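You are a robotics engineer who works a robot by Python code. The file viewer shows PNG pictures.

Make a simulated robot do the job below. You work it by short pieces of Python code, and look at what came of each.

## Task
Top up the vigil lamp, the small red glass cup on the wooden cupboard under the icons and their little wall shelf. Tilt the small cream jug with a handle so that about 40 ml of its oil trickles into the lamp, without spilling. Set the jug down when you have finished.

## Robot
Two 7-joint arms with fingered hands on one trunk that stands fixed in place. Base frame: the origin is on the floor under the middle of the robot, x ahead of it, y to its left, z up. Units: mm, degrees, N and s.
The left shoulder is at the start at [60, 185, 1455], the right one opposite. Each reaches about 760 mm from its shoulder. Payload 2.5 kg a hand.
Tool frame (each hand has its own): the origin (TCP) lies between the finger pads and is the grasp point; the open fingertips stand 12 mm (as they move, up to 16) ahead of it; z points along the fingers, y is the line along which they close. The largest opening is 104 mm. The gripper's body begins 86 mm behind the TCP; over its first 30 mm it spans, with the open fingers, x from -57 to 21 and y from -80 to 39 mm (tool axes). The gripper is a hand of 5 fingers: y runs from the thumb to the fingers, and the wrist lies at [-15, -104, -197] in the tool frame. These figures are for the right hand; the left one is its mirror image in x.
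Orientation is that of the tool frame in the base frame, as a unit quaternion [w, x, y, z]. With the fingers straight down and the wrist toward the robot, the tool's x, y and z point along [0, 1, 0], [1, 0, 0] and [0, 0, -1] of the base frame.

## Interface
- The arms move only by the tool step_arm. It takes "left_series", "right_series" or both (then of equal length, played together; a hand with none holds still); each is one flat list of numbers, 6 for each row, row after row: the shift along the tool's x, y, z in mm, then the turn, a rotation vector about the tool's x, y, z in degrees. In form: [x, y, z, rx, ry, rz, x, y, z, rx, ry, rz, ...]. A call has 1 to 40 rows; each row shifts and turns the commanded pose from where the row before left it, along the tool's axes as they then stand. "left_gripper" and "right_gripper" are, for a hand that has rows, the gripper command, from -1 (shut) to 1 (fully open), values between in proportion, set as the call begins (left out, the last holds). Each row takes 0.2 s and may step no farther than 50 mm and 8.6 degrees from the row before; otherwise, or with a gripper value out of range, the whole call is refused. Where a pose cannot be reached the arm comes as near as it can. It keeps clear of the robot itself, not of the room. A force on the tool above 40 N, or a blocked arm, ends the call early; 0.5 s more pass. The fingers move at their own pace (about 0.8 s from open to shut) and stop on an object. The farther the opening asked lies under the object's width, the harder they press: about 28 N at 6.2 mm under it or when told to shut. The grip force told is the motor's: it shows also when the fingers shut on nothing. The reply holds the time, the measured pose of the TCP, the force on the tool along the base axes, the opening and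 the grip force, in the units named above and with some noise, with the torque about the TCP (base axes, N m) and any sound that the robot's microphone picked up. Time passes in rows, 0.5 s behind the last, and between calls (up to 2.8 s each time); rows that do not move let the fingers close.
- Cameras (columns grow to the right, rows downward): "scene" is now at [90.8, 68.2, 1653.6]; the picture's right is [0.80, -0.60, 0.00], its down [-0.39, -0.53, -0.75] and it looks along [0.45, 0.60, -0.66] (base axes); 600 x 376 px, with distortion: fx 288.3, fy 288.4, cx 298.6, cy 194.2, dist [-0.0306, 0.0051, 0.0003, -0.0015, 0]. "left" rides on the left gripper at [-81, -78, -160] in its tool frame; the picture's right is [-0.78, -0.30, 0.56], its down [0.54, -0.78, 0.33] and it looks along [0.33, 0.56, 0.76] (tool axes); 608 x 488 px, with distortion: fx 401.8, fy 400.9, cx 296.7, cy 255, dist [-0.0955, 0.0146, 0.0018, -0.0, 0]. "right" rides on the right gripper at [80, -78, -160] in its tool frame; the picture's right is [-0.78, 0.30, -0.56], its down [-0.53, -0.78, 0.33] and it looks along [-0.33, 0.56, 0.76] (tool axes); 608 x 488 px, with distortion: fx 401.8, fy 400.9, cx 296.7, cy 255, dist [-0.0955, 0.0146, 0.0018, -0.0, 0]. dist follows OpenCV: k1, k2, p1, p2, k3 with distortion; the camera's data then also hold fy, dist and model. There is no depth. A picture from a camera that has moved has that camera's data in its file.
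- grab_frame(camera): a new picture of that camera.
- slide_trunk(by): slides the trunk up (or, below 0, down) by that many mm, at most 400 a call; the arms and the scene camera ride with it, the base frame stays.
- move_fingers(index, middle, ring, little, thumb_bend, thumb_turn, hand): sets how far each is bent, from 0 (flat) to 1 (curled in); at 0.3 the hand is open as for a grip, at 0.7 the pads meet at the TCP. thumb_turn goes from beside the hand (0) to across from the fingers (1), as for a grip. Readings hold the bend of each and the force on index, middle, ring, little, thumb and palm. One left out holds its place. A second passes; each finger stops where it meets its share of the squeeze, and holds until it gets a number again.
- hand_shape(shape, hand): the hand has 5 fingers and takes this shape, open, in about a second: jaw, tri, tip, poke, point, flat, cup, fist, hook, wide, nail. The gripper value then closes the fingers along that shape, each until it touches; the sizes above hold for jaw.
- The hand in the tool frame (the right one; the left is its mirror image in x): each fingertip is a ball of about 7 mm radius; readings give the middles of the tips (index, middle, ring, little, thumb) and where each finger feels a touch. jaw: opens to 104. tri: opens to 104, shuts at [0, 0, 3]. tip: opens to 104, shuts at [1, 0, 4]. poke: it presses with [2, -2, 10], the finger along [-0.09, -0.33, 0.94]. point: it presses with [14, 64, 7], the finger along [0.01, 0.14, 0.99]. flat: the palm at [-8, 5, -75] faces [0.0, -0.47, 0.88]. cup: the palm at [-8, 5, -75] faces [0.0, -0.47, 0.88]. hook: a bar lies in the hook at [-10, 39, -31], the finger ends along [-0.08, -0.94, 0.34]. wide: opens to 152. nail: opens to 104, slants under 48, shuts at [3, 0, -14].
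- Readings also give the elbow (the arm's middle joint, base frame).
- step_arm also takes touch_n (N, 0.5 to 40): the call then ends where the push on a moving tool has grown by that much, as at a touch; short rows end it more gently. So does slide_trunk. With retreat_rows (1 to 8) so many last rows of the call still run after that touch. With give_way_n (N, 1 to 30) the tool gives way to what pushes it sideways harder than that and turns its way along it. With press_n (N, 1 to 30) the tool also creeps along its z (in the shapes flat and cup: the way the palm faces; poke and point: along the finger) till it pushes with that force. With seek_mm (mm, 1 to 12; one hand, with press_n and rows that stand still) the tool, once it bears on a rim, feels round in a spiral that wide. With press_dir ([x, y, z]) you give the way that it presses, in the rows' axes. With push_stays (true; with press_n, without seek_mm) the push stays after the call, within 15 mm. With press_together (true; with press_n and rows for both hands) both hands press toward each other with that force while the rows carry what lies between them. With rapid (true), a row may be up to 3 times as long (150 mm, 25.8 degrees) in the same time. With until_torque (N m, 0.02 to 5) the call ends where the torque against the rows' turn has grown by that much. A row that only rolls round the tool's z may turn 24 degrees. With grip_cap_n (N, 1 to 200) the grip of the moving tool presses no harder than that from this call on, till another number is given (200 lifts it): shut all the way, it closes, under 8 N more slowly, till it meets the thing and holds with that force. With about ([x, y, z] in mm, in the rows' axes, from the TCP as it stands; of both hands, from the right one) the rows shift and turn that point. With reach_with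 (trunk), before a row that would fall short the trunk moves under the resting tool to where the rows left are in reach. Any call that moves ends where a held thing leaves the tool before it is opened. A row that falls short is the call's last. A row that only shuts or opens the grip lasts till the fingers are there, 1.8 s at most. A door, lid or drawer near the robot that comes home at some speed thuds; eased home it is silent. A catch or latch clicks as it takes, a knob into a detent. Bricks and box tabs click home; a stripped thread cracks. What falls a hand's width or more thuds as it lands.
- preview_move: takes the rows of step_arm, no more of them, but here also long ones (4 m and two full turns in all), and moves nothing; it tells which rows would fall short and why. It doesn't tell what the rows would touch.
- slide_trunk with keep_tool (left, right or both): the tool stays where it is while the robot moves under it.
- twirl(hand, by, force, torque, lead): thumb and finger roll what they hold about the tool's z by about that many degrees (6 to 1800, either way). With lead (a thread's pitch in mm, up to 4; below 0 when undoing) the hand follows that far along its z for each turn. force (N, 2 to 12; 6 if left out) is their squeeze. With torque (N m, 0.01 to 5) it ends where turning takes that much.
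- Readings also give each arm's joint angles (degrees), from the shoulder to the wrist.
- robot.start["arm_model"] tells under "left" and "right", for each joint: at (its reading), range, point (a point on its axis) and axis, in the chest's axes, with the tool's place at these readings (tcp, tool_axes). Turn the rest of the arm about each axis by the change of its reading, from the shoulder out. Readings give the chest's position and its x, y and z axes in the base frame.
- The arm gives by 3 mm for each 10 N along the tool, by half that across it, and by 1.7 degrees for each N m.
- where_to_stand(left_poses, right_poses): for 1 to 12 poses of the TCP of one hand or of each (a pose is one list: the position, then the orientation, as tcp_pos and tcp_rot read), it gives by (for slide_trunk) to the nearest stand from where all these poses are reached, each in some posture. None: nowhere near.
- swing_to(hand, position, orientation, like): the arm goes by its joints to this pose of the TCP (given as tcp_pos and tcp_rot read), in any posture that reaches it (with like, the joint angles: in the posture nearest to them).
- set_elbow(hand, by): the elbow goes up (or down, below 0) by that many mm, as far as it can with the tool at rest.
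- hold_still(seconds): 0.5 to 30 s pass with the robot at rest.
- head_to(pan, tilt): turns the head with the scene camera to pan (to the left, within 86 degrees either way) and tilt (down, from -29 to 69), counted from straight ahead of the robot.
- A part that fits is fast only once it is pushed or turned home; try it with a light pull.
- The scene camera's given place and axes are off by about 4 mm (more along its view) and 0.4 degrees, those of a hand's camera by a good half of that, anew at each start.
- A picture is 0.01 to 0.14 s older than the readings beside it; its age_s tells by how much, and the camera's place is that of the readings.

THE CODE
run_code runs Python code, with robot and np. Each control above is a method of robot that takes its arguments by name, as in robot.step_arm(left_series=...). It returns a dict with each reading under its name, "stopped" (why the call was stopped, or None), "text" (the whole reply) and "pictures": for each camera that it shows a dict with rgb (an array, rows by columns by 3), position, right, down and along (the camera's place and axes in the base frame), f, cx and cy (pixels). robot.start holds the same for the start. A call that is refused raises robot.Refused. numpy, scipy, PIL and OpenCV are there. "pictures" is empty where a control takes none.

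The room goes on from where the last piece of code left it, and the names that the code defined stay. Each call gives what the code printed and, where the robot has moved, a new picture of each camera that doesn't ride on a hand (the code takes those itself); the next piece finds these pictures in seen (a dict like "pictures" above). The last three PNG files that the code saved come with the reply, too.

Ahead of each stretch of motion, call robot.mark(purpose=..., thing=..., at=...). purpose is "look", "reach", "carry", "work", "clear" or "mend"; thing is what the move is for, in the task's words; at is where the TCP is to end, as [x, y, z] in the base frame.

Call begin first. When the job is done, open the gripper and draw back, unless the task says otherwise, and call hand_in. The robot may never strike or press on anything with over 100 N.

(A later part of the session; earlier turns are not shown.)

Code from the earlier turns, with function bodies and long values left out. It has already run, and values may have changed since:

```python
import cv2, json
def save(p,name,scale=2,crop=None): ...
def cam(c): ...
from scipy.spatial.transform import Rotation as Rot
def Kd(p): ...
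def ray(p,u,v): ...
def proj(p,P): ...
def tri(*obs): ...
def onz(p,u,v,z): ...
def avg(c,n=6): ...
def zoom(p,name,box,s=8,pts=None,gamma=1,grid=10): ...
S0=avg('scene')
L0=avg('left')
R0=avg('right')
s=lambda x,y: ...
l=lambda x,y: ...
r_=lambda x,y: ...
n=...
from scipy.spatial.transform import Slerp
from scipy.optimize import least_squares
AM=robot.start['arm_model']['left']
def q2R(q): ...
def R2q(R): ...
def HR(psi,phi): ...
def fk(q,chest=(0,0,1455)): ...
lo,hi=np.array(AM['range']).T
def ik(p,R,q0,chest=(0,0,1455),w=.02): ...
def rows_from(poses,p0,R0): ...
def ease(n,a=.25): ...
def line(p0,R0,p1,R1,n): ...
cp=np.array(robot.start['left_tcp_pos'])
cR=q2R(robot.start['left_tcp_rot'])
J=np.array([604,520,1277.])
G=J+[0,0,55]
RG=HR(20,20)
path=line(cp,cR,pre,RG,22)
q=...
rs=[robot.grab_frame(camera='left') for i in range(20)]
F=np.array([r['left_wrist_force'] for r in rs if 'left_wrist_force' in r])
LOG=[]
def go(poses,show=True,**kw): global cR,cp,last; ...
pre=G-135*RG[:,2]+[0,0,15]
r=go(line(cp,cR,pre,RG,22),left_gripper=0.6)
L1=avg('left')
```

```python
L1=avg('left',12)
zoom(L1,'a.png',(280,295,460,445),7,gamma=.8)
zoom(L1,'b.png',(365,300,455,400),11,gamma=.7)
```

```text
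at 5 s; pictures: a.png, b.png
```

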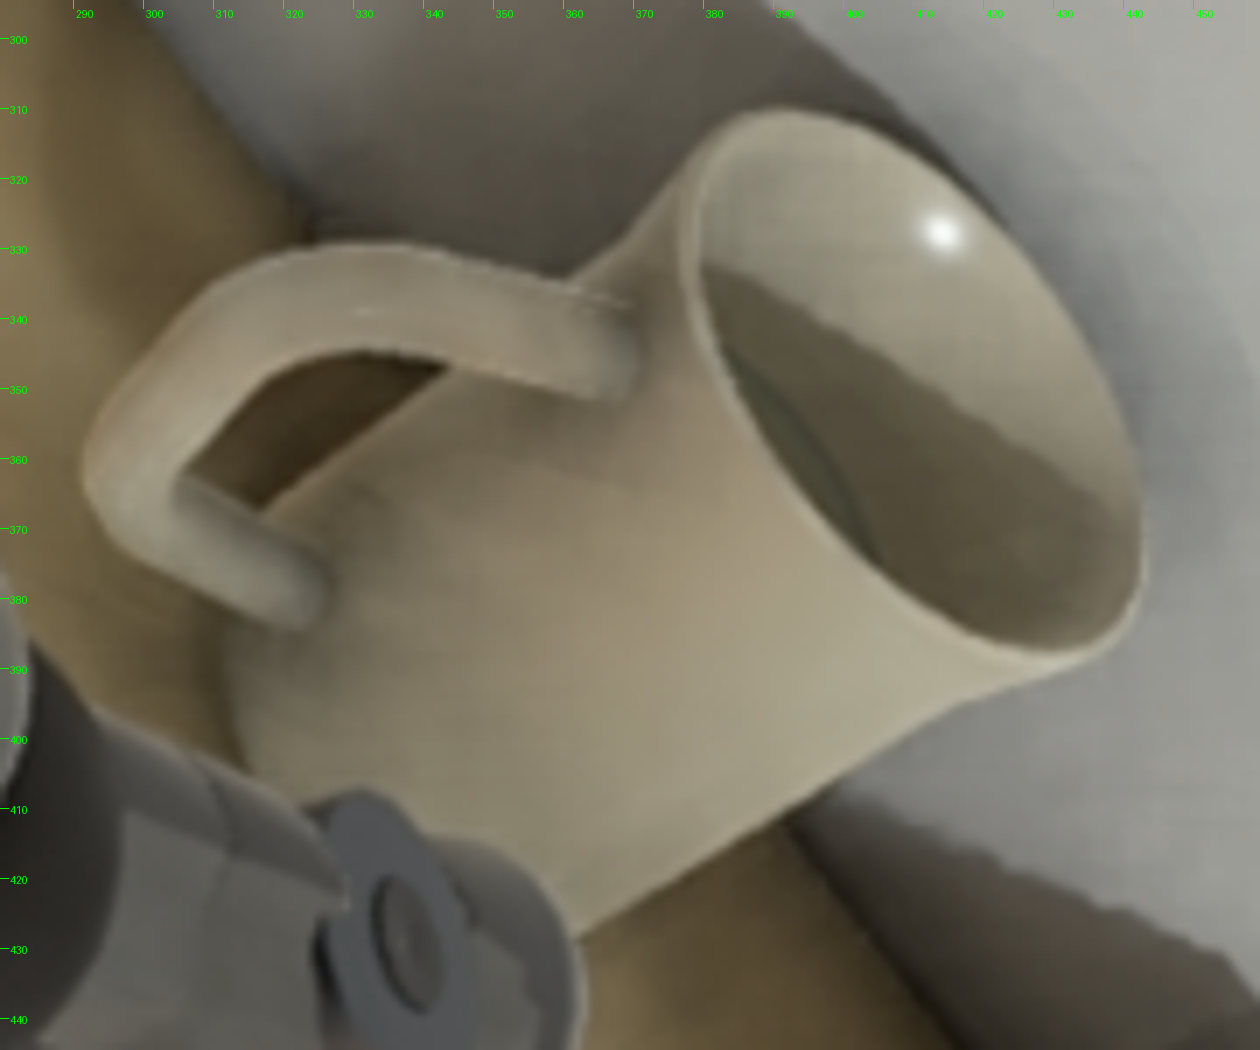

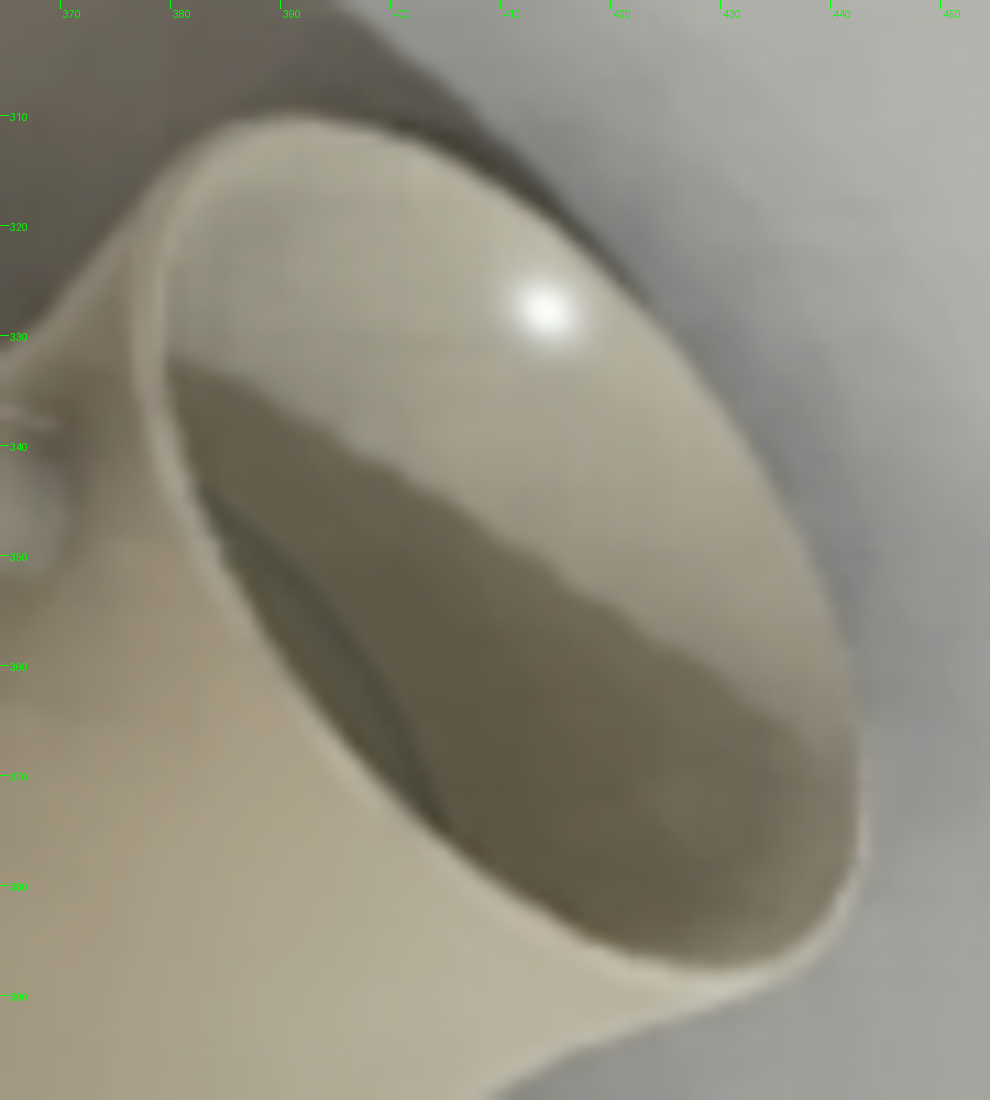

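```python
a7=lambda x,y:(280+x/7-.5,295+y/7-.5)
b11=lambda x,y:(365+x/11-.5,300+y/11-.5)
print('low attach',tri((S0,345,131.5),(L0,255,272),(L1,*a7(305,595))),tri((L0,255,272),(L1,*a7(305,595))))
print('low corner',tri((S0,337.5,131),(L0,255,286),(L1,*a7(125,495))),tri((L0,255,286),(L1,*a7(125,495))))
print('top attach',tri((S0,347.5,111.8),(L1,*a7(612,350))))
print('icon', tri((L1,1103/2-.25,55/2-.25),l(133,424)))
print('book top BL',tri((L1,936/2-.25,911/2-.25),l(502,381),s(980,291)),tri((L1,936/2-.25,911/2-.25),l(502,381)))
rimL1=[b11(*t) for t in [(140,270),(165,195),(215,135),(290,113),(370,125),(450,158),(530,205),(620,275),(700,360),(770,460),(825,570),(858,680),(868,790),(860,890),(820,950),(740,985),(660,980),(570,935),(480,875),(390,800),(300,700),(230,590),(170,470),(138,370)]]
for z in (1355,1360,1365,1370):
    P=np.array([onz(L1,u,v,z) for u,v in rimL1])[:,:2]
    f=least_squares(lambda x:np.linalg.norm(P-x[:2],axis=1)-x[2],[604,520,30]).x
    print(z,f.round(1),proj(S0,[f[0],f[1],z]).round(1))
    if z==1360:
        d=P-f[:2];print(np.c_[np.degrees(np.arctan2(d[:,1],d[:,0])),np.linalg.norm(d,axis=1)].round(1).tolist())
for z in (1270,1275,1280):
    for (u,v) in [(1000/2,0)][:0]: pass
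    pts=[onz(L1,x/2,y/2,z) for x,y in [(560,538),(600,595),(645,650),(790,825),(860,922),(497,907),(540,970)]]
    print(z,[round(P@n,1) for P in pts],[P[:2].round() for P in pts])
```

```text
low attach (array([ 572.3,  521. , 1293. ]), [1.4, 1.0, 1.7]) (array([ 570. ,  520. , 1295.2]), [1.2, 1.2])
low corner (array([ 540.8,  517.7, 1306.4]), [2.3, 2.4, 2.7]) (array([ 538.3,  516.8, 1308.9]), [2.3, 2.3])
top attach (array([ 573.2,  522.2, 1345.6]), [2.1, 2.1])
icon (array([ 532.6,  543.7, 1561.9]), [20.2, 20.2])
book top BL (array([ 685.9,  471.1, 1322.1]), [1.0, 0.8, 0.1]) (array([ 682.4,  469.6, 1325. ]), [0.8, 0.8])
1355 [608.7 528.9  33.3] [[355.5 103.4]]
1360 [602.4 523.9  32.3] [[355.4 102.8]]
[[164.8, 32.6], [149.9, 32.1], [132.6, 32.2], [115.3, 32.1], [100.1, 31.8], [85.9, 31.7], [72.0, 31.9], [56.6, 32.7], [42.1, 33.0], [27.4, 33.0], [12.0, 32.6], [-3.8, 32.0], [-21.3, 31.6], [-38.3, 32.4], [-53.2, 32.5], [-71.3, 32.6], [-85.1, 32.7], [-98.4, 31.8], [-111.7, 31.6], [-125.0, 32.0], [-139.2, 32.4], [-152.9, 32.3], [-167.5, 32.9], [-180.0, 33.3]]
1365 [596.1 518.8  31.3] [[355.3 102.2]]
1370 [589.8 513.8  30.3] [[355.2 101.5]]
1270 [np.float64(839.1), np.float64(837.3), np.float64(839.4), np.float64(846.7), np.float64(844.4), np.float64(695.3), np.float64(695.7)] [array([541., 648.]), array([565., 620.]), array([591., 597.]), array([669., 526.]), array([703., 487.]), array([521., 461.]), array([538., 444.])]
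1275 [np.float64(833.1), np.float64(831.3), np.float64(833.4), np.float64(840.6), np.float64(838.3), np.float64(692.1), np.float64(692.6)] [array([539., 642.]), array([562., 615.]), array([587., 592.]), array([664., 522.]), array([697., 484.]), array([518., 459.]), array([536., 442.])]
1280 [np.float64(827.1), np.float64(825.4), np.float64(827.5), np.float64(834.4), np.float64(832.3), np.float64(689.0), np.float64(689.4)] [array([536., 636.]), array([559., 610.]), array([583., 587.]), array([658., 519.]), array([691., 482.]), array([516., 457.]), array([533., 440.])]
at 5 s; pictures: none, as the robot has not moved
```

```python
def sil(p,u,v,c):
    o,r=ray(p,u,v);t=np.dot((c[:2]-o[:2]),r[:2])/np.dot(r[:2],r[:2]);X=o+t*r
    return round(np.linalg.norm(X[:2]-c[:2]),1),round(X[2],1)
for zr in (1360,1363):
    P=np.array([onz(L1,u,v,zr) for u,v in rimL1])[:,:2]
    f=least_squares(lambda x:np.linalg.norm(P-x[:2],axis=1)-x[2],[604,520,30]).x;c=f[:2];print(zr,f)
    print(' right',[sil(L1,*a7(*t),c) for t in [(580,942),(700,865),(790,810),(880,755),(950,712),(1000,692),(1080,668)]])
    print(' left',[sil(L1,*a7(*t),c) for t in [(262,510),(350,440),(445,372),(570,280),(620,243),(660,195),(690,160)]])
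    print(' L0',[sil(L0,u,v,c) for u,v in [(272,254),(270,263),(266.5,270),(245,276.5),(240,274.5)]])
    for zb in (1272,1276,1280):
        print(' bottom',zb,[round(np.linalg.norm(onz(L1,*a7(*t),zb)[:2]-c),1) for t in [(222,650),(230,720),(250,775)]],[round(np.linalg.norm(onz(L0,u,v,zb)[:2]-c),1) for u,v in [(272,254),(270,263),(266.5,270),(262,274)]])
    for zo in (1322,1326,1330,1334):
        print(' oil',zo,[round(np.linalg.norm(onz(L1,*b11(*t),zo)[:2]-c),1) for t in [(205,483),(280,545),(350,630),(410,730),(448,825)]])
    # handle outline in its vertical plane
    for ang in (180,184,188):
        h=np.array([np.cos(np.radians(ang)),np.sin(np.radians(ang)),0]);m=np.array([-h[1],h[0],0]);out=[]
        for p,(u,v) in [(L1,a7(*t)) for t in [(612,350),(480,315),(360,297),(250,335),(170,410),(127,480),(200,545),(305,595)]]+[(L0,t) for t in [(255,272),(255.5,282),(252,286.5),(243,283.5),(235,275)]]:
            o,r=ray(p,u,v);t=np.dot(np.r_[c,0]-o,m)/np.dot(r,m);X=o+t*r;out.append((round((X[:2]-c)@h[:2]),round(X[2])))
        print(' handle',ang,out)
```

```text
1360 [602.37903062 523.86489898  32.33010562]
 right [(np.float64(31.8), np.float64(1277.5)), (np.float64(31.0), np.float64(1299.4)), (np.float64(30.7), np.float64(1314.6)), (np.float64(30.5), np.float64(1329.0)), (np.float64(30.3), np.float64(1339.7)), (np.float64(31.1), np.float64(1346.4)), (np.float64(33.0), np.float64(1356.4))]
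 left [(np.float64(31.1), np.float64(1271.7)), (np.float64(31.1), np.float64(1290.5)), (np.float64(30.4), np.float64(1308.6)), (np.float64(29.7), np.float64(1331.1)), (np.float64(29.5), np.float64(1339.6)), (np.float64(30.8), np.float64(1347.8)), (np.float64(31.7), np.float64(1353.8))]
 L0 [(np.float64(20.8), np.float64(1253.4)), (np.float64(6.6), np.float64(1247.0)), (np.float64(5.9), np.float64(1246.8)), (np.float64(29.3), np.float64(1284.8)), (np.float64(29.6), np.float64(1296.1))]
 bottom 1272 [np.float64(29.2), np.float64(29.5), np.float64(29.6)] [np.float64(27.3), np.float64(24.4), np.float64(24.3), np.float64(23.8)]
 bottom 1276 [np.float64(32.0), np.float64(33.0), np.float64(33.3)] [np.float64(29.9), np.float64(28.0), np.float64(28.0), np.float64(26.9)]
 bottom 1280 [np.float64(35.1), np.float64(36.5), np.float64(36.9)] [np.float64(32.7), np.float64(31.6), np.float64(31.7), np.float64(30.1)]
 oil 1322 [np.float64(31.7), np.float64(32.2), np.float64(32.1), np.float64(31.8), np.float64(31.5)]
 oil 1326 [np.float64(26.7), np.float64(26.6), np.float64(26.2), np.float64(26.2), np.float64(26.4)]
 oil 1330 [np.float64(22.0), np.float64(21.1), np.float64(20.3), np.float64(20.6), np.float64(21.7)]
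 oil 1334 [np.float64(17.9), np.float64(15.8), np.float64(14.5), np.float64(15.3), np.float64(17.6)]
 handle 180 [(30, 1346), (46, 1343), (58, 1340), (64, 1328), (63, 1313), (60, 1299), (45, 1292), (29, 1289), (27, 1290), (47, 1297), (59, 1309), (61, 1329), (51, 1342)]
 handle 184 [(33, 1348), (49, 1347), (62, 1345), (68, 1334), (67, 1319), (64, 1305), (49, 1296), (31, 1292), (29, 1293), (52, 1302), (65, 1316), (66, 1335), (56, 1347)]
 handle 188 [(36, 1351), (54, 1352), (67, 1350), (73, 1341), (73, 1326), (69, 1312), (53, 1302), (34, 1295), (33, 1297), (57, 1309), (71, 1324), (73, 1344), (62, 1354)]
1363 [598.60641043 520.85266157  31.735073  ]
 right [(np.float64(31.2), np.float64(1282.0)), (np.float64(30.4), np.float64(1303.5)), (np.float64(30.1), np.float64(1318.4)), (np.float64(29.9), np.float64(1332.6)), (np.float64(29.7), np.float64(1343.1)), (np.float64(30.5), np.float64(1349.7)), (np.float64(32.3), np.float64(1359.5))]
 left [(np.float64(30.5), np.float64(1276.4)), (np.float64(30.5), np.float64(1294.8)), (np.float64(29.8), np.float64(1312.6)), (np.float64(29.2), np.float64(1334.6)), (np.float64(28.9), np.float64(1343.0)), (np.float64(30.2), np.float64(1351.1)), (np.float64(31.1), np.float64(1356.9))]
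 L0 [(np.float64(20.4), np.float64(1258.4)), (np.float64(6.4), np.float64(1252.2)), (np.float64(6.0), np.float64(1252.0)), (np.float64(29.2), np.float64(1289.5)), (np.float64(29.5), np.float64(1300.7))]
 bottom 1272 [np.float64(25.6), np.float64(25.2), np.float64(24.8)] [np.float64(24.1), np.float64(19.7), np.float64(19.7), np.float64(20.3)]
 bottom 1276 [np.float64(28.2), np.float64(28.5), np.float64(28.5)] [np.float64(26.3), np.float64(23.2), np.float64(23.3), np.float64(23.0)]
 bottom 1280 [np.float64(31.0), np.float64(31.9), np.float64(32.1)] [np.float64(28.9), np.float64(26.9), np.float64(27.0), np.float64(26.0)]
 oil 1322 [np.float64(36.0), np.float64(36.9), np.float64(36.9), np.float64(36.5), np.float64(35.8)]
 oil 1326 [np.float64(30.7), np.float64(31.2), np.float64(31.0), np.float64(30.8), np.float64(30.5)]
 oil 1330 [np.float64(25.7), np.float64(25.6), np.float64(25.2), np.float64(25.2), np.float64(25.5)]
 oil 1334 [np.float64(21.1), np.float64(20.1), np.float64(19.3), np.float64(19.6), np.float64(20.8)]
 handle 180 [(30, 1349), (45, 1347), (57, 1343), (63, 1332), (62, 1317), (59, 1303), (44, 1296), (28, 1293), (27, 1295), (47, 1301), (59, 1314), (61, 1333), (51, 1346)]
 handle 184 [(32, 1351), (49, 1350), (61, 1348), (67, 1338), (66, 1322), (63, 1309), (48, 1301), (31, 1296), (30, 1298), (51, 1307), (64, 1321), (66, 1340), (56, 1352)]
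 handle 188 [(36, 1354), (53, 1355), (66, 1353), (72, 1344), (71, 1329), (68, 1316), (52, 1306), (34, 1300), (33, 1302), (57, 1314), (71, 1329), (73, 1348), (62, 1359)]
at 5 s; pictures: none, as the robot has not moved
```

```python
J=np.array([601,523,1275.]);RG=HR(16,20);hG=np.array([np.cos(np.radians(16)),np.sin(np.radians(16)),0])
G=J+[0,0,53]-1.5*hG
mid=G-45*RG[:,2]
robot.mark(purpose='reach',thing='small cream jug',at=G.round().tolist())
r=go(line(cp,cR,mid,RG,8),left_gripper=0.48)
print(r['left_fingertips'])
L2=avg('left',12)
save(L2,'l.png',2)
th=np.radians(np.arange(0,360,10))
def circ(c,r,z): return np.c_[c[0]+r*np.cos(th),c[1]+r*np.sin(th),np.full(len(th),z)]
zoom(L2,'a.png',(220,230,450,430),5,pts=proj(L2,np.r_[circ(J,32.1,1361),circ(J,31,1275)]),gamma=.8)
```

```text
t 6.9 stopped None pos [ 559.6  509.3 1342.6] err [ 0.7 -1.6 -0.8] [-0.1  0.3 -0.1]
 F [0.0, -0.7, 0.5] M [-0.01, 0.0, -0.02] w 76.0 grip 0.1 q [30.7, 55.6, -18.7, 94.3, -7.1, -75.9, 145.0]
[[-5.6, 46.0, 3.9], [10.8, 45.5, 3.7], [26.8, 46.0, 0.6], [42.2, 47.7, -13.5], [-0.1, -46.2, 3.6]]
at 7 s; pictures: scene, l.png, a.png
```

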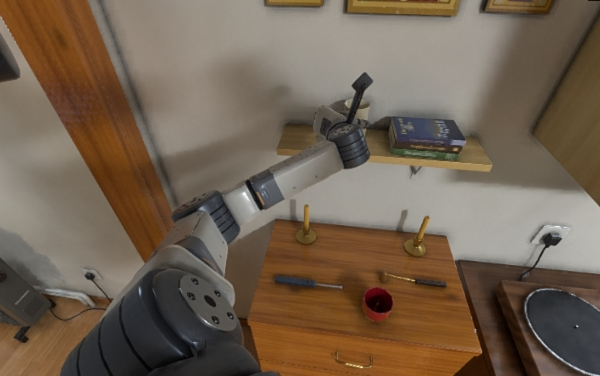

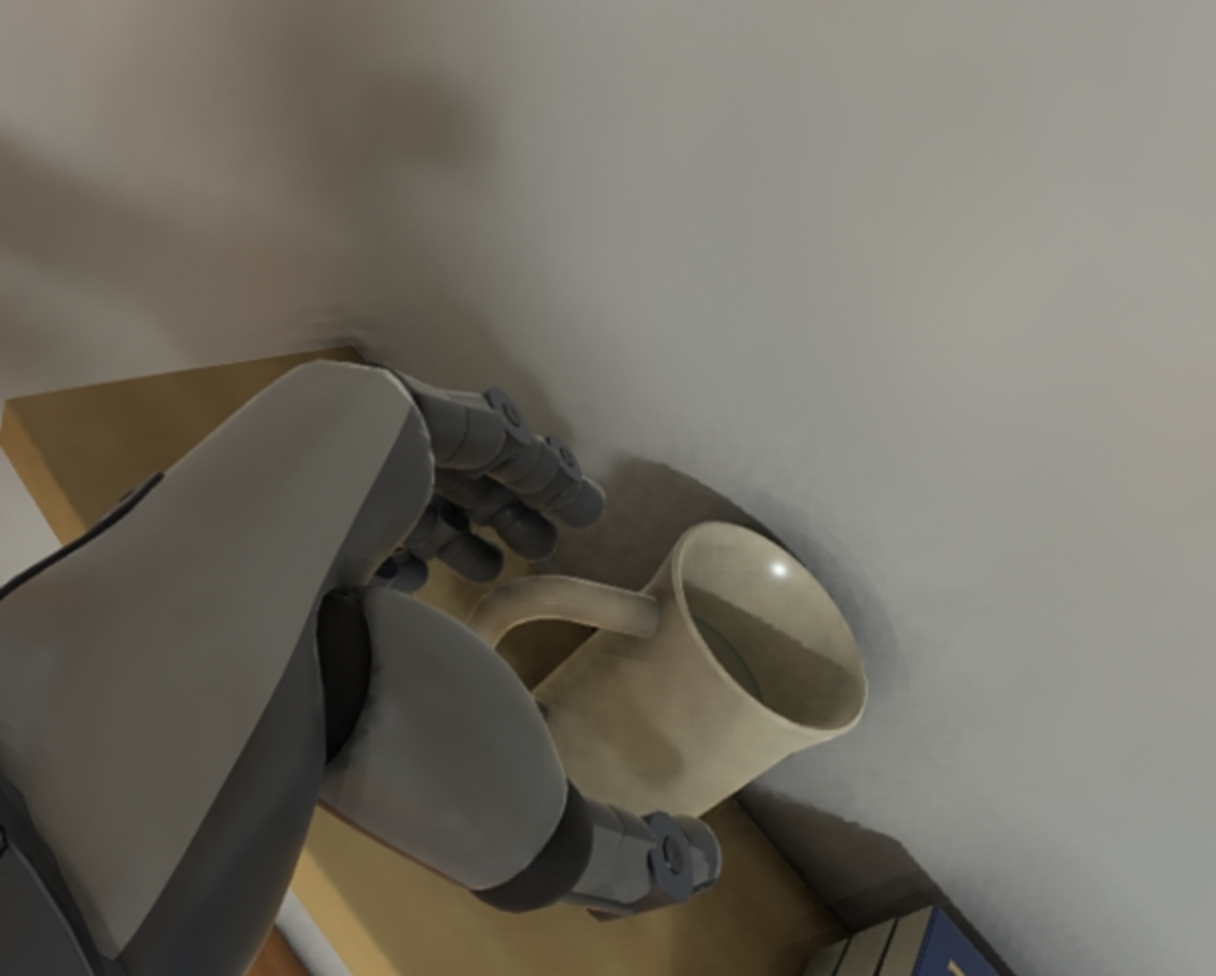

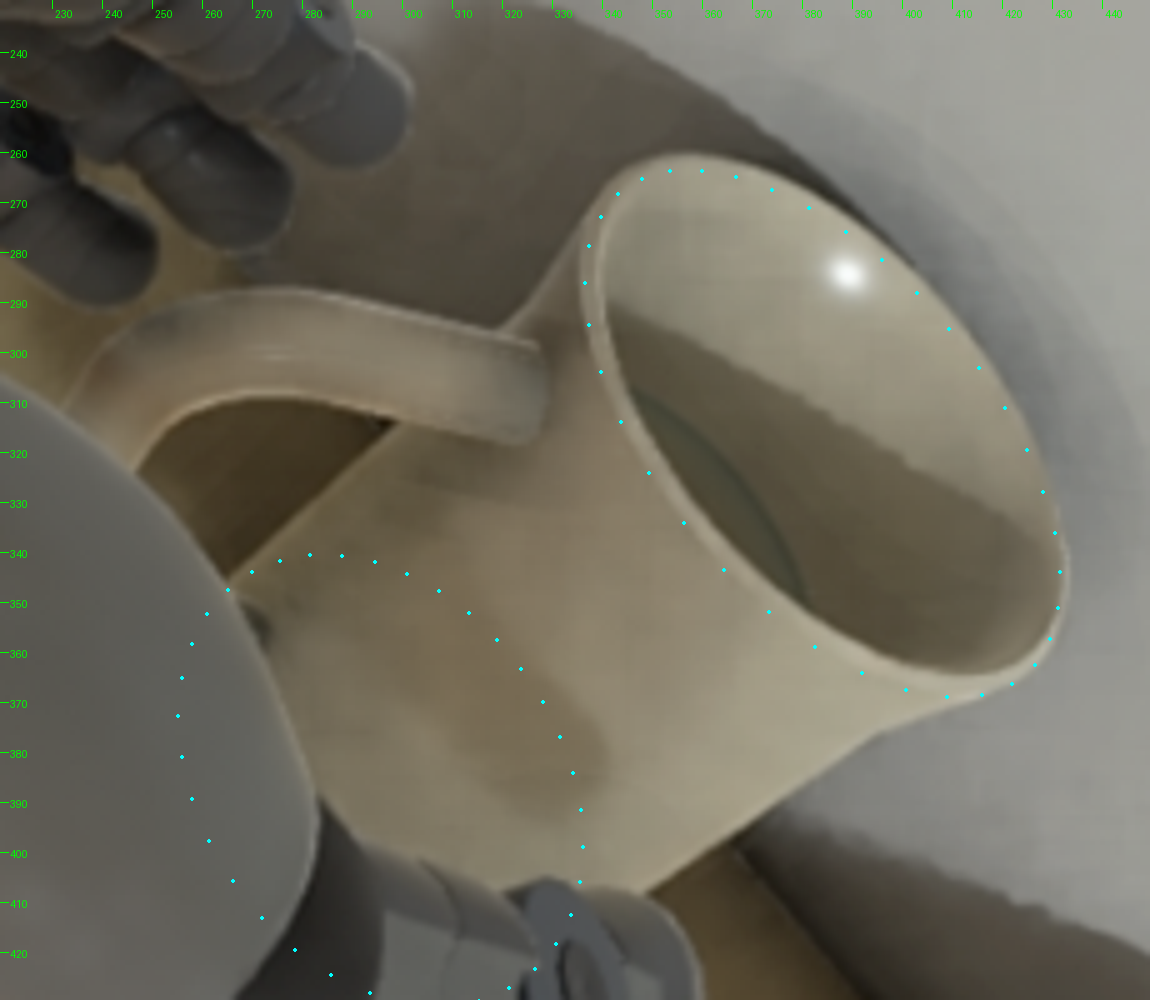

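```python
a5=lambda x,y:(220+x/5-.5,230+y/5-.5)
rimL2=[a5(*t) for t in [(582,270),(592,215),(625,172),(690,153),(760,168),(840,208),(910,262),(975,335),(1025,415),(1058,500),(1070,580),(1060,640),(1025,682),(975,694),(900,680),(830,640),(760,588),(700,525),(645,450),(605,375),(586,320)]]
def res(x):
    out=[]
    for p,pts in((L1,rimL1),(L2,rimL2)):
        out+=[np.linalg.norm(onz(p,u,v,x[3])[:2]-x[:2])-x[2] for u,v in pts]
    return np.array(out)
f=least_squares(res,[601,523,32,1361]);print(f.x,res(f.x).std())
for zr in (1358,1361,1364):
    for p,pts in((L1,rimL1),(L2,rimL2)):
        P=np.array([onz(p,u,v,zr) for u,v in pts])[:,:2]
        print(zr,least_squares(lambda x:np.linalg.norm(P-x[:2],axis=1)-x[2],[604,520,30]).x.round(1))
mp=np.array(last['left_tcp_pos']);mR=q2R(last['left_tcp_rot'])
tips=mp+np.array(last['left_fingertips'])@mR.T
print(proj(L2,tips).round(1))
zoom(L2,'a.png',(180,200,380,470),4,pts=proj(L2,tips),gamma=.7)
print('shelf FL',tri((L2,7/2-.25,401/2-.25),s(692,370)),'BL',tri((L2,355/2-.25,346/2-.25),s(714,310)))
print('book',tri((L2,934/2-.25,907/2-.25),l(502,381),(L1,936/2-.25,911/2-.25)))
n=np.array([.7071,.7071,0])
print([round(onz(L2,x/2,y/2,1276)@n,1) for x,y in [(355,346),(738,798),(845,935)]])
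```

```text
[ 584.38046732  509.35486508   29.25875653 1375.01621229] 0.8903310965911012
1358 [604.9 525.9  32.7]
1358 [606.2 528.5  34.2]
1361 [601.1 522.9  32.1]
1361 [602.5 525.3  33.3]
1364 [597.3 519.8  31.5]
1364 [598.8 522.   32.4]
[[289.1 254.6]
 [266.4 270.8]
 [241.6 283.1]
 [204.2 287.6]
 [340.2 428. ]]
shelf FL (array([ 405. ,  583.1, 1279.1]), [2.9, 2.9]) BL (array([ 495.7,  676.7, 1276.8]), [3.7, 3.7])
book (array([ 682.8,  470.1, 1325. ]), [0.8, 1.2, 0.5])
[np.float64(834.4), np.float64(836.9), np.float64(833.2)]
at 7 s; pictures: a.png
```

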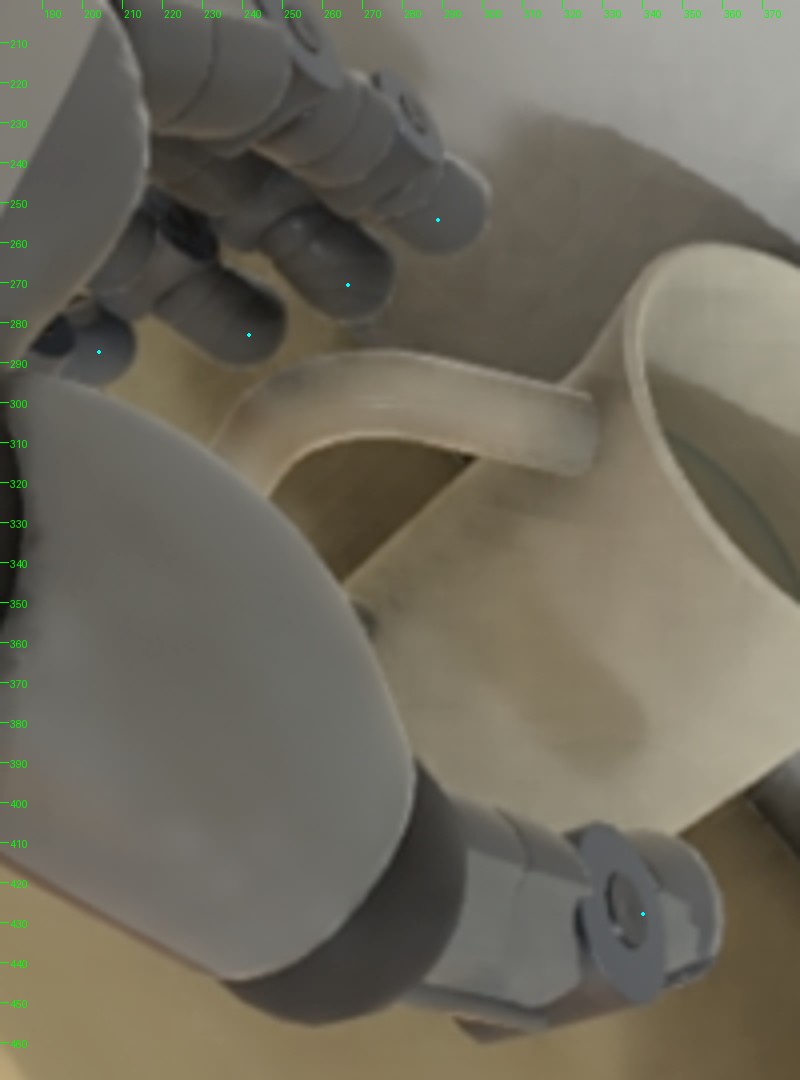

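```python
def adj(p,x):
    B=np.stack([p['right'],p['down'],p['along']],1);U,_,Vt=np.linalg.svd(B);B=U@Vt
    q=dict(p);q['position']=p['position']+B@x[3:6];B=B@Rot.from_rotvec(np.radians(x[:3])).as_matrix()
    q['right'],q['down'],q['along']=B.T;return q
PIC=dict(S0=(S0,'s'),L0=(L0,'l'),L1=(L1,'l'),L2=(L2,'l'),R0=(R0,'r'))
s_=lambda x,y:('S0',x/2.5-.3,y/2.5-.3)
h_=lambda k,x,y:(k,x/2-.25,y/2-.25)
PTS={
'cBR':[s_(1116,589),h_('L0',794,342),h_('R0',197,261)],
'cFR':[s_(1204,878),h_('L0',1145,362),h_('R0',300,617)],
'cFL':[s_(619,800),h_('L0',995,972)],
'sFR':[s_(1231,409),h_('L0',741,164),h_('R0',279,70)],
'sFL':[s_(692,370),h_('L2',7,401)],
'sBL':[s_(714,310),h_('L2',355,346)],
'sBR':[s_(1190,342),h_('L0',612,177)],
'sFRb':[s_(1226,428),h_('L0',751,178),h_('R0',273,96)],
'cdR':[s_(1068,542),h_('L0',773,377),h_('R0',96,231)],
'cdL':[s_(767,513),h_('L0',657,720)],
'bBL':[s_(980,291),h_('L0',502,381),h_('L1',936,911),h_('L2',934,907)],
'bFR':[s_(1165,348),h_('L0',668,203)],
'icon':[s_(1143,38),h_('L0',299,87)],
'snf':[s_(1116,712),h_('L0',947,387),h_('R0',196,445)],
'spin':[s_(1441,815),h_('L0',1076,140),h_('R0',511,465)],
'hlow':[('S0',345,131.5),('L0',255,272),('L1',*a7(305,595))],
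'htop':[('S0',347.5,111.8),('L1',*a7(612,350)),('L2',*a5(522,392))],
}
z12=lambda x0,y0:(lambda x,y:(x0+x/12-.5,y0+y/12-.5))
CIR={'jug':[('L1',rimL1),('L2',rimL2),('S0',[z12(320,85)(*t) for t in [(298,205),(330,170),(410,153),(500,160),(580,190),(610,222),(585,268),(500,286),(410,286),(330,262)]])],
'lamp':[('L0',[z12(460,255)(*t) for t in [(215,440),(250,320),(350,228),(490,190),(620,222),(715,305),(755,420),(725,545),(630,645),(490,690),(350,662),(255,575)]]),
        ('S0',[z12(345,270)(*t) for t in [(222,330),(260,245),(370,198),(480,225),(560,300),(588,390),(550,490),(440,527),(330,500),(255,425)]])]}
TIPS=[('L2',tips[0],(290,250.3)),('L2',tips[1],(265.8,267)),('L2',tips[2],(239.3,278.8)),('L2',tips[3],(203,285.5))]
def bundle():
    keys=list(PIC);pk=list(PTS);ck=list(CIR)
    X0=[tri(*[(PIC[k][0],u,v) for k,u,v in PTS[a]])[0] for a in pk]
    C0={'jug':[601,523,1361,32],'lamp':[480,249,960,37]}
    x0=np.r_[np.zeros(18),np.zeros(6*len(keys)),np.ravel(X0),np.ravel([C0[k] for k in ck]),897,1276]
    def un(x):
        m=dict(s=x[0:6],l=x[6:12],r=x[12:18]);i=18;P={}
        for k in keys: P[k]=adj(PIC[k][0],m[PIC[k][1]]+x[i:i+6]);i+=6
        X=dict(zip(pk,x[i:i+3*len(pk)].reshape(-1,3)));i+=3*len(pk)
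        C=dict(zip(ck,x[i:i+4*len(ck)].reshape(-1,4)))
        return m,P,X,C,x[-2],x[-1]
    def f(x):
        m,P,X,C,zc,zs=un(x);o=[m['s']/[.3,.3,.3,3,3,5],m['l']/[.2,.2,.2,2,2,3],m['r']/[.2,.2,.2,2,2,3],x[18:18+6*len(keys)]/np.tile([.08,.08,.08,.5,.5,.5],len(keys))]
        for a in pk:
            for k,u,v in PTS[a]: o.append((proj(P[k],X[a])[0]-[u,v])/(1.5 if a[0]=='h' else .8))
            if a in('cBR','cFR','cFL'): o.append([(X[a][2]-zc)/.5])
            if a in('sFR','sFL','sBL','sBR'): o.append([(X[a][2]-zs)/.5])
        for k,T,uv in TIPS: o.append((proj(P[k],T)[0]-uv)/1.5)
        tt=np.radians(np.arange(0,361,2))
        for a in ck:
            c=C[a]
            for k,pts in CIR[a]:
                e=proj(P[k],np.c_[c[0]+c[3]*np.cos(tt),c[1]+c[3]*np.sin(tt),np.full(len(tt),c[2])])
                o.append([cv2.pointPolygonTest(e.astype(np.float32),(float(u),float(v)),True)/1. for u,v in pts])
        return np.concatenate([np.ravel(a) for a in o])
    r=least_squares(f,x0,loss='soft_l1',diff_step=None,jac=lambda x:np.stack([(f(x+np.eye(len(x))[i]*.02)-f(x-np.eye(len(x))[i]*.02))/.04 for i in range(len(x))],1),max_nfev=15)
    print('rms',r.fun.std());sd=np.sqrt(np.diag(np.linalg.inv(r.jac.T@r.jac)));print('sd',sd[-2-4*len(ck):].round(1))
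    return un(r.x)
M,P_,X_,C_,zc,zs=bundle()
print({k:v.round(2) for k,v in M.items()});print({k:v.round(1) for k,v in C_.items()},zc,zs)
for k,v in X_.items(): print(k,v.round(1),round(v@n,1))
```

```text
rms 1.6231538688051197
sd [ 3.7  3.6  3.3  0.8  3.9  1.9  9.9  0.7 11.3  3.5]
{'s': array([ 0.07, -0.19,  0.03,  0.15,  0.12,  0.24]), 'l': array([ 0.04,  0.02, -0.04,  0.04,  1.06,  0.07]), 'r': array([-0.05,  0.22, -0.  ,  0.13,  0.19,  0.37])}
{'jug': array([ 601.3,  522.1, 1361.2,   32.6]), 'lamp': array([479.8, 249.9, 960.1,  38.2])} 900.9935986785731 1277.4743021561821
cBR [880.7 287.  899.8] 825.7
cFR [613.8  17.  900.1] 446.0
cFL [196.1 428.2 900.2] 441.5
sFR [ 758.9  234.3 1280.7] 702.3
sFL [ 405.1  584.1 1278.4] 699.4
sBL [ 495.9  677.3 1277.4] 829.5
sBR [ 874.1  327.1 1266.8] 849.4
sFRb [ 762.5  233.  1259.5] 703.9
cdR [ 745.5  319.4 1049. ] 753.0
cdL [ 497.3  577.  1037.7] 759.7
bBL [ 686.8  470.9 1322.2] 818.6
bFR [ 720.2  293.6 1327.7] 716.9
icon [ 761.4  421.4 1546.2] 836.3
snf [707.3 178.3 903.7] 626.2
spin [ 918.5 -115.9  862. ] 567.5
hlow [ 572.1  521.  1292.8] 772.9
htop [ 571.   522.3 1347. ] 773.0
at 7 s; pictures: none, as the robot has not moved
```

```python
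_ls=least_squares
class GN: pass
def gn(f,x0,jac,**kw):
    x=np.array(x0,float)
    for it in range(8):
        r=f(x);Jm=jac(x);w=1/np.sqrt(np.sqrt(1+(r/1.5)**2))
        x=x-np.linalg.lstsq(Jm*w[:,None],r*w,rcond=None)[0]*(1 if it<5 else .5)
    g=GN();g.x=x;g.fun=f(x);g.jac=Jm;return g
def run_bundle():
    global least_squares
    least_squares=gn
    try: return bundle()
    finally: least_squares=_ls
M,P_,X_,C_,zc,zs=run_bundle()
print({k:v.round(2) for k,v in M.items()});print({k:v.round(1) for k,v in C_.items()},zc,zs)
for k,v in X_.items(): print(k,v.round(1),round(v@n,1),[ (proj(P_[a],v)[0]-[u,w]).round(1).tolist() for a,u,w in PTS[k]])
print([round(onz(P_['L2'],x/2,y/2,zs)@n,1) for x,y in [(355,346),(738,798),(845,935)]])
zoom(L2,'a.png',(220,230,450,430),5,pts=proj(P_['L2'],np.r_[circ(C_['jug'],C_['jug'][3],C_['jug'][2]),circ(C_['jug'],31,zs),tips]),gamma=.8)
```

```text
rms 0.5114634371147633
sd [2.9 2.8 2.6 0.6 3.1 1.6 7.7 0.6 8.5 2.7]
{'s': array([ 0.23, -0.15, -0.02, -0.2 , -0.57,  4.21]), 'l': array([0.09, 0.04, 0.02, 0.17, 1.84, 0.2 ]), 'r': array([-0.01,  0.02,  0.06,  0.19,  0.27,  1.35])}
{'jug': array([ 592.4,  514.2, 1368.6,   30.7]), 'lamp': array([474.2, 250.9, 975.5,  37.5])} 913.247872097801 1279.4861196556535
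cBR [870.9 286.8 913.2] 818.6 [[-0.1, -0.2], [0.3, -0.0], [-0.0, -0.1]]
cFR [608.3  21.4 913.2] 445.3 [[0.2, 0.2], [-0.0, -0.3], [-0.4, -0.0]]
cFL [199.8 424.6 913.3] 441.5 [[4.0, 0.5], [-0.4, 0.8]]
sFR [ 760.4  236.  1279.6] 704.5 [[0.1, 0.8], [-1.0, 0.1], [0.1, 0.4]]
sFL [ 405.2  584.3 1279.5] 699.6 [[-0.1, -0.1], [-0.0, 0.1]]
sBL [ 496.   676.4 1279.4] 829.0 [[0.4, -1.0], [-0.2, -0.0]]
sBR [ 852.1  325.1 1279.5] 832.4 [[-0.3, -0.4], [0.2, -0.2]]
sFRb [ 758.9  233.7 1262.1] 701.9 [[-0.5, 0.2], [0.2, -0.1], [0.1, -0.2]]
cdR [ 742.4  320.  1053.3] 751.2 [[0.2, 0.1], [-0.5, -0.3], [-0.2, 0.4]]
cdL [ 490.8  571.1 1052. ] 750.8 [[-0.2, -0.0], [0.0, -0.1]]
bBL [ 675.1  466.6 1330.3] 807.3 [[0.7, -0.2], [-0.4, 0.3], [-0.5, 0.2], [0.2, -0.0]]
bFR [ 709.1  293.5 1335.1] 708.9 [[0.0, -0.0], [0.0, 0.0]]
icon [ 749.2  418.3 1549.1] 825.6 [[-0.1, 0.1], [-0.0, -0.1]]
snf [701.6 180.1 913.4] 623.5 [[-0.4, -0.1], [0.6, 0.3], [0.3, -0.5]]
spin [ 902.7 -107.2  881.1] 562.5 [[0.2, -0.2], [-0.0, 0.4], [0.2, 0.1]]
hlow [ 567.2  516.8 1298.5] 766.5 [[0.5, 0.4], [1.0, -0.2], [0.2, -0.7]]
htop [ 566.4  517.2 1352.2] 766.3 [[-0.0, -0.1], [0.2, -0.5], [-0.1, 0.4]]
[np.float64(829.1), np.float64(831.3), np.float64(827.7)]
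at 7 s; pictures: a.png
```

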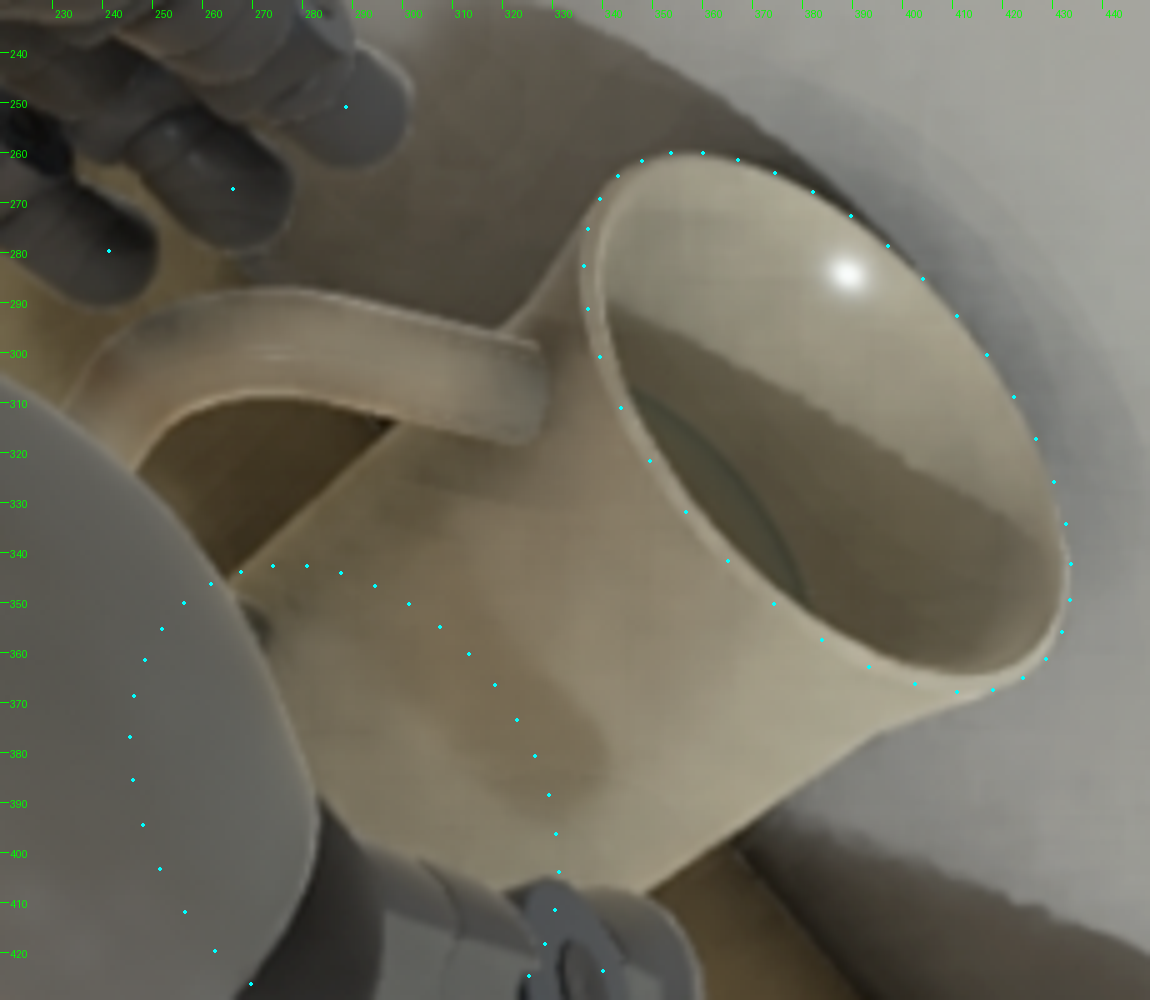

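```python
ps=[cam('left') for i in range(4)];print([p['position'].tolist() for p in ps],[p['along'].tolist() for p in ps])
print(mp+mR@[-81,-78,-160])
zoom(L0,'a.png',(222,235,282,295),15,gamma=.7,grid=5)
zoom(L1,'b.png',(295,360,345,415),16,gamma=.6,grid=5)
zoom(S0,'c.png',(330,92,376,146),18,gamma=.8,grid=5)
```

```text
[[463.1, 401.8, 1474.8], [463.1, 401.8, 1474.8], [463.1, 401.8, 1474.8], [463.1, 401.8, 1474.8]] [[0.424, 0.6982, -0.5767], [0.424, 0.6982, -0.5767], [0.424, 0.6982, -0.5767], [0.424, 0.6982, -0.5767]]
[ 463.76149524  400.88855923 1474.15584561]
at 7 s; pictures: a.png, b.png, c.png
```

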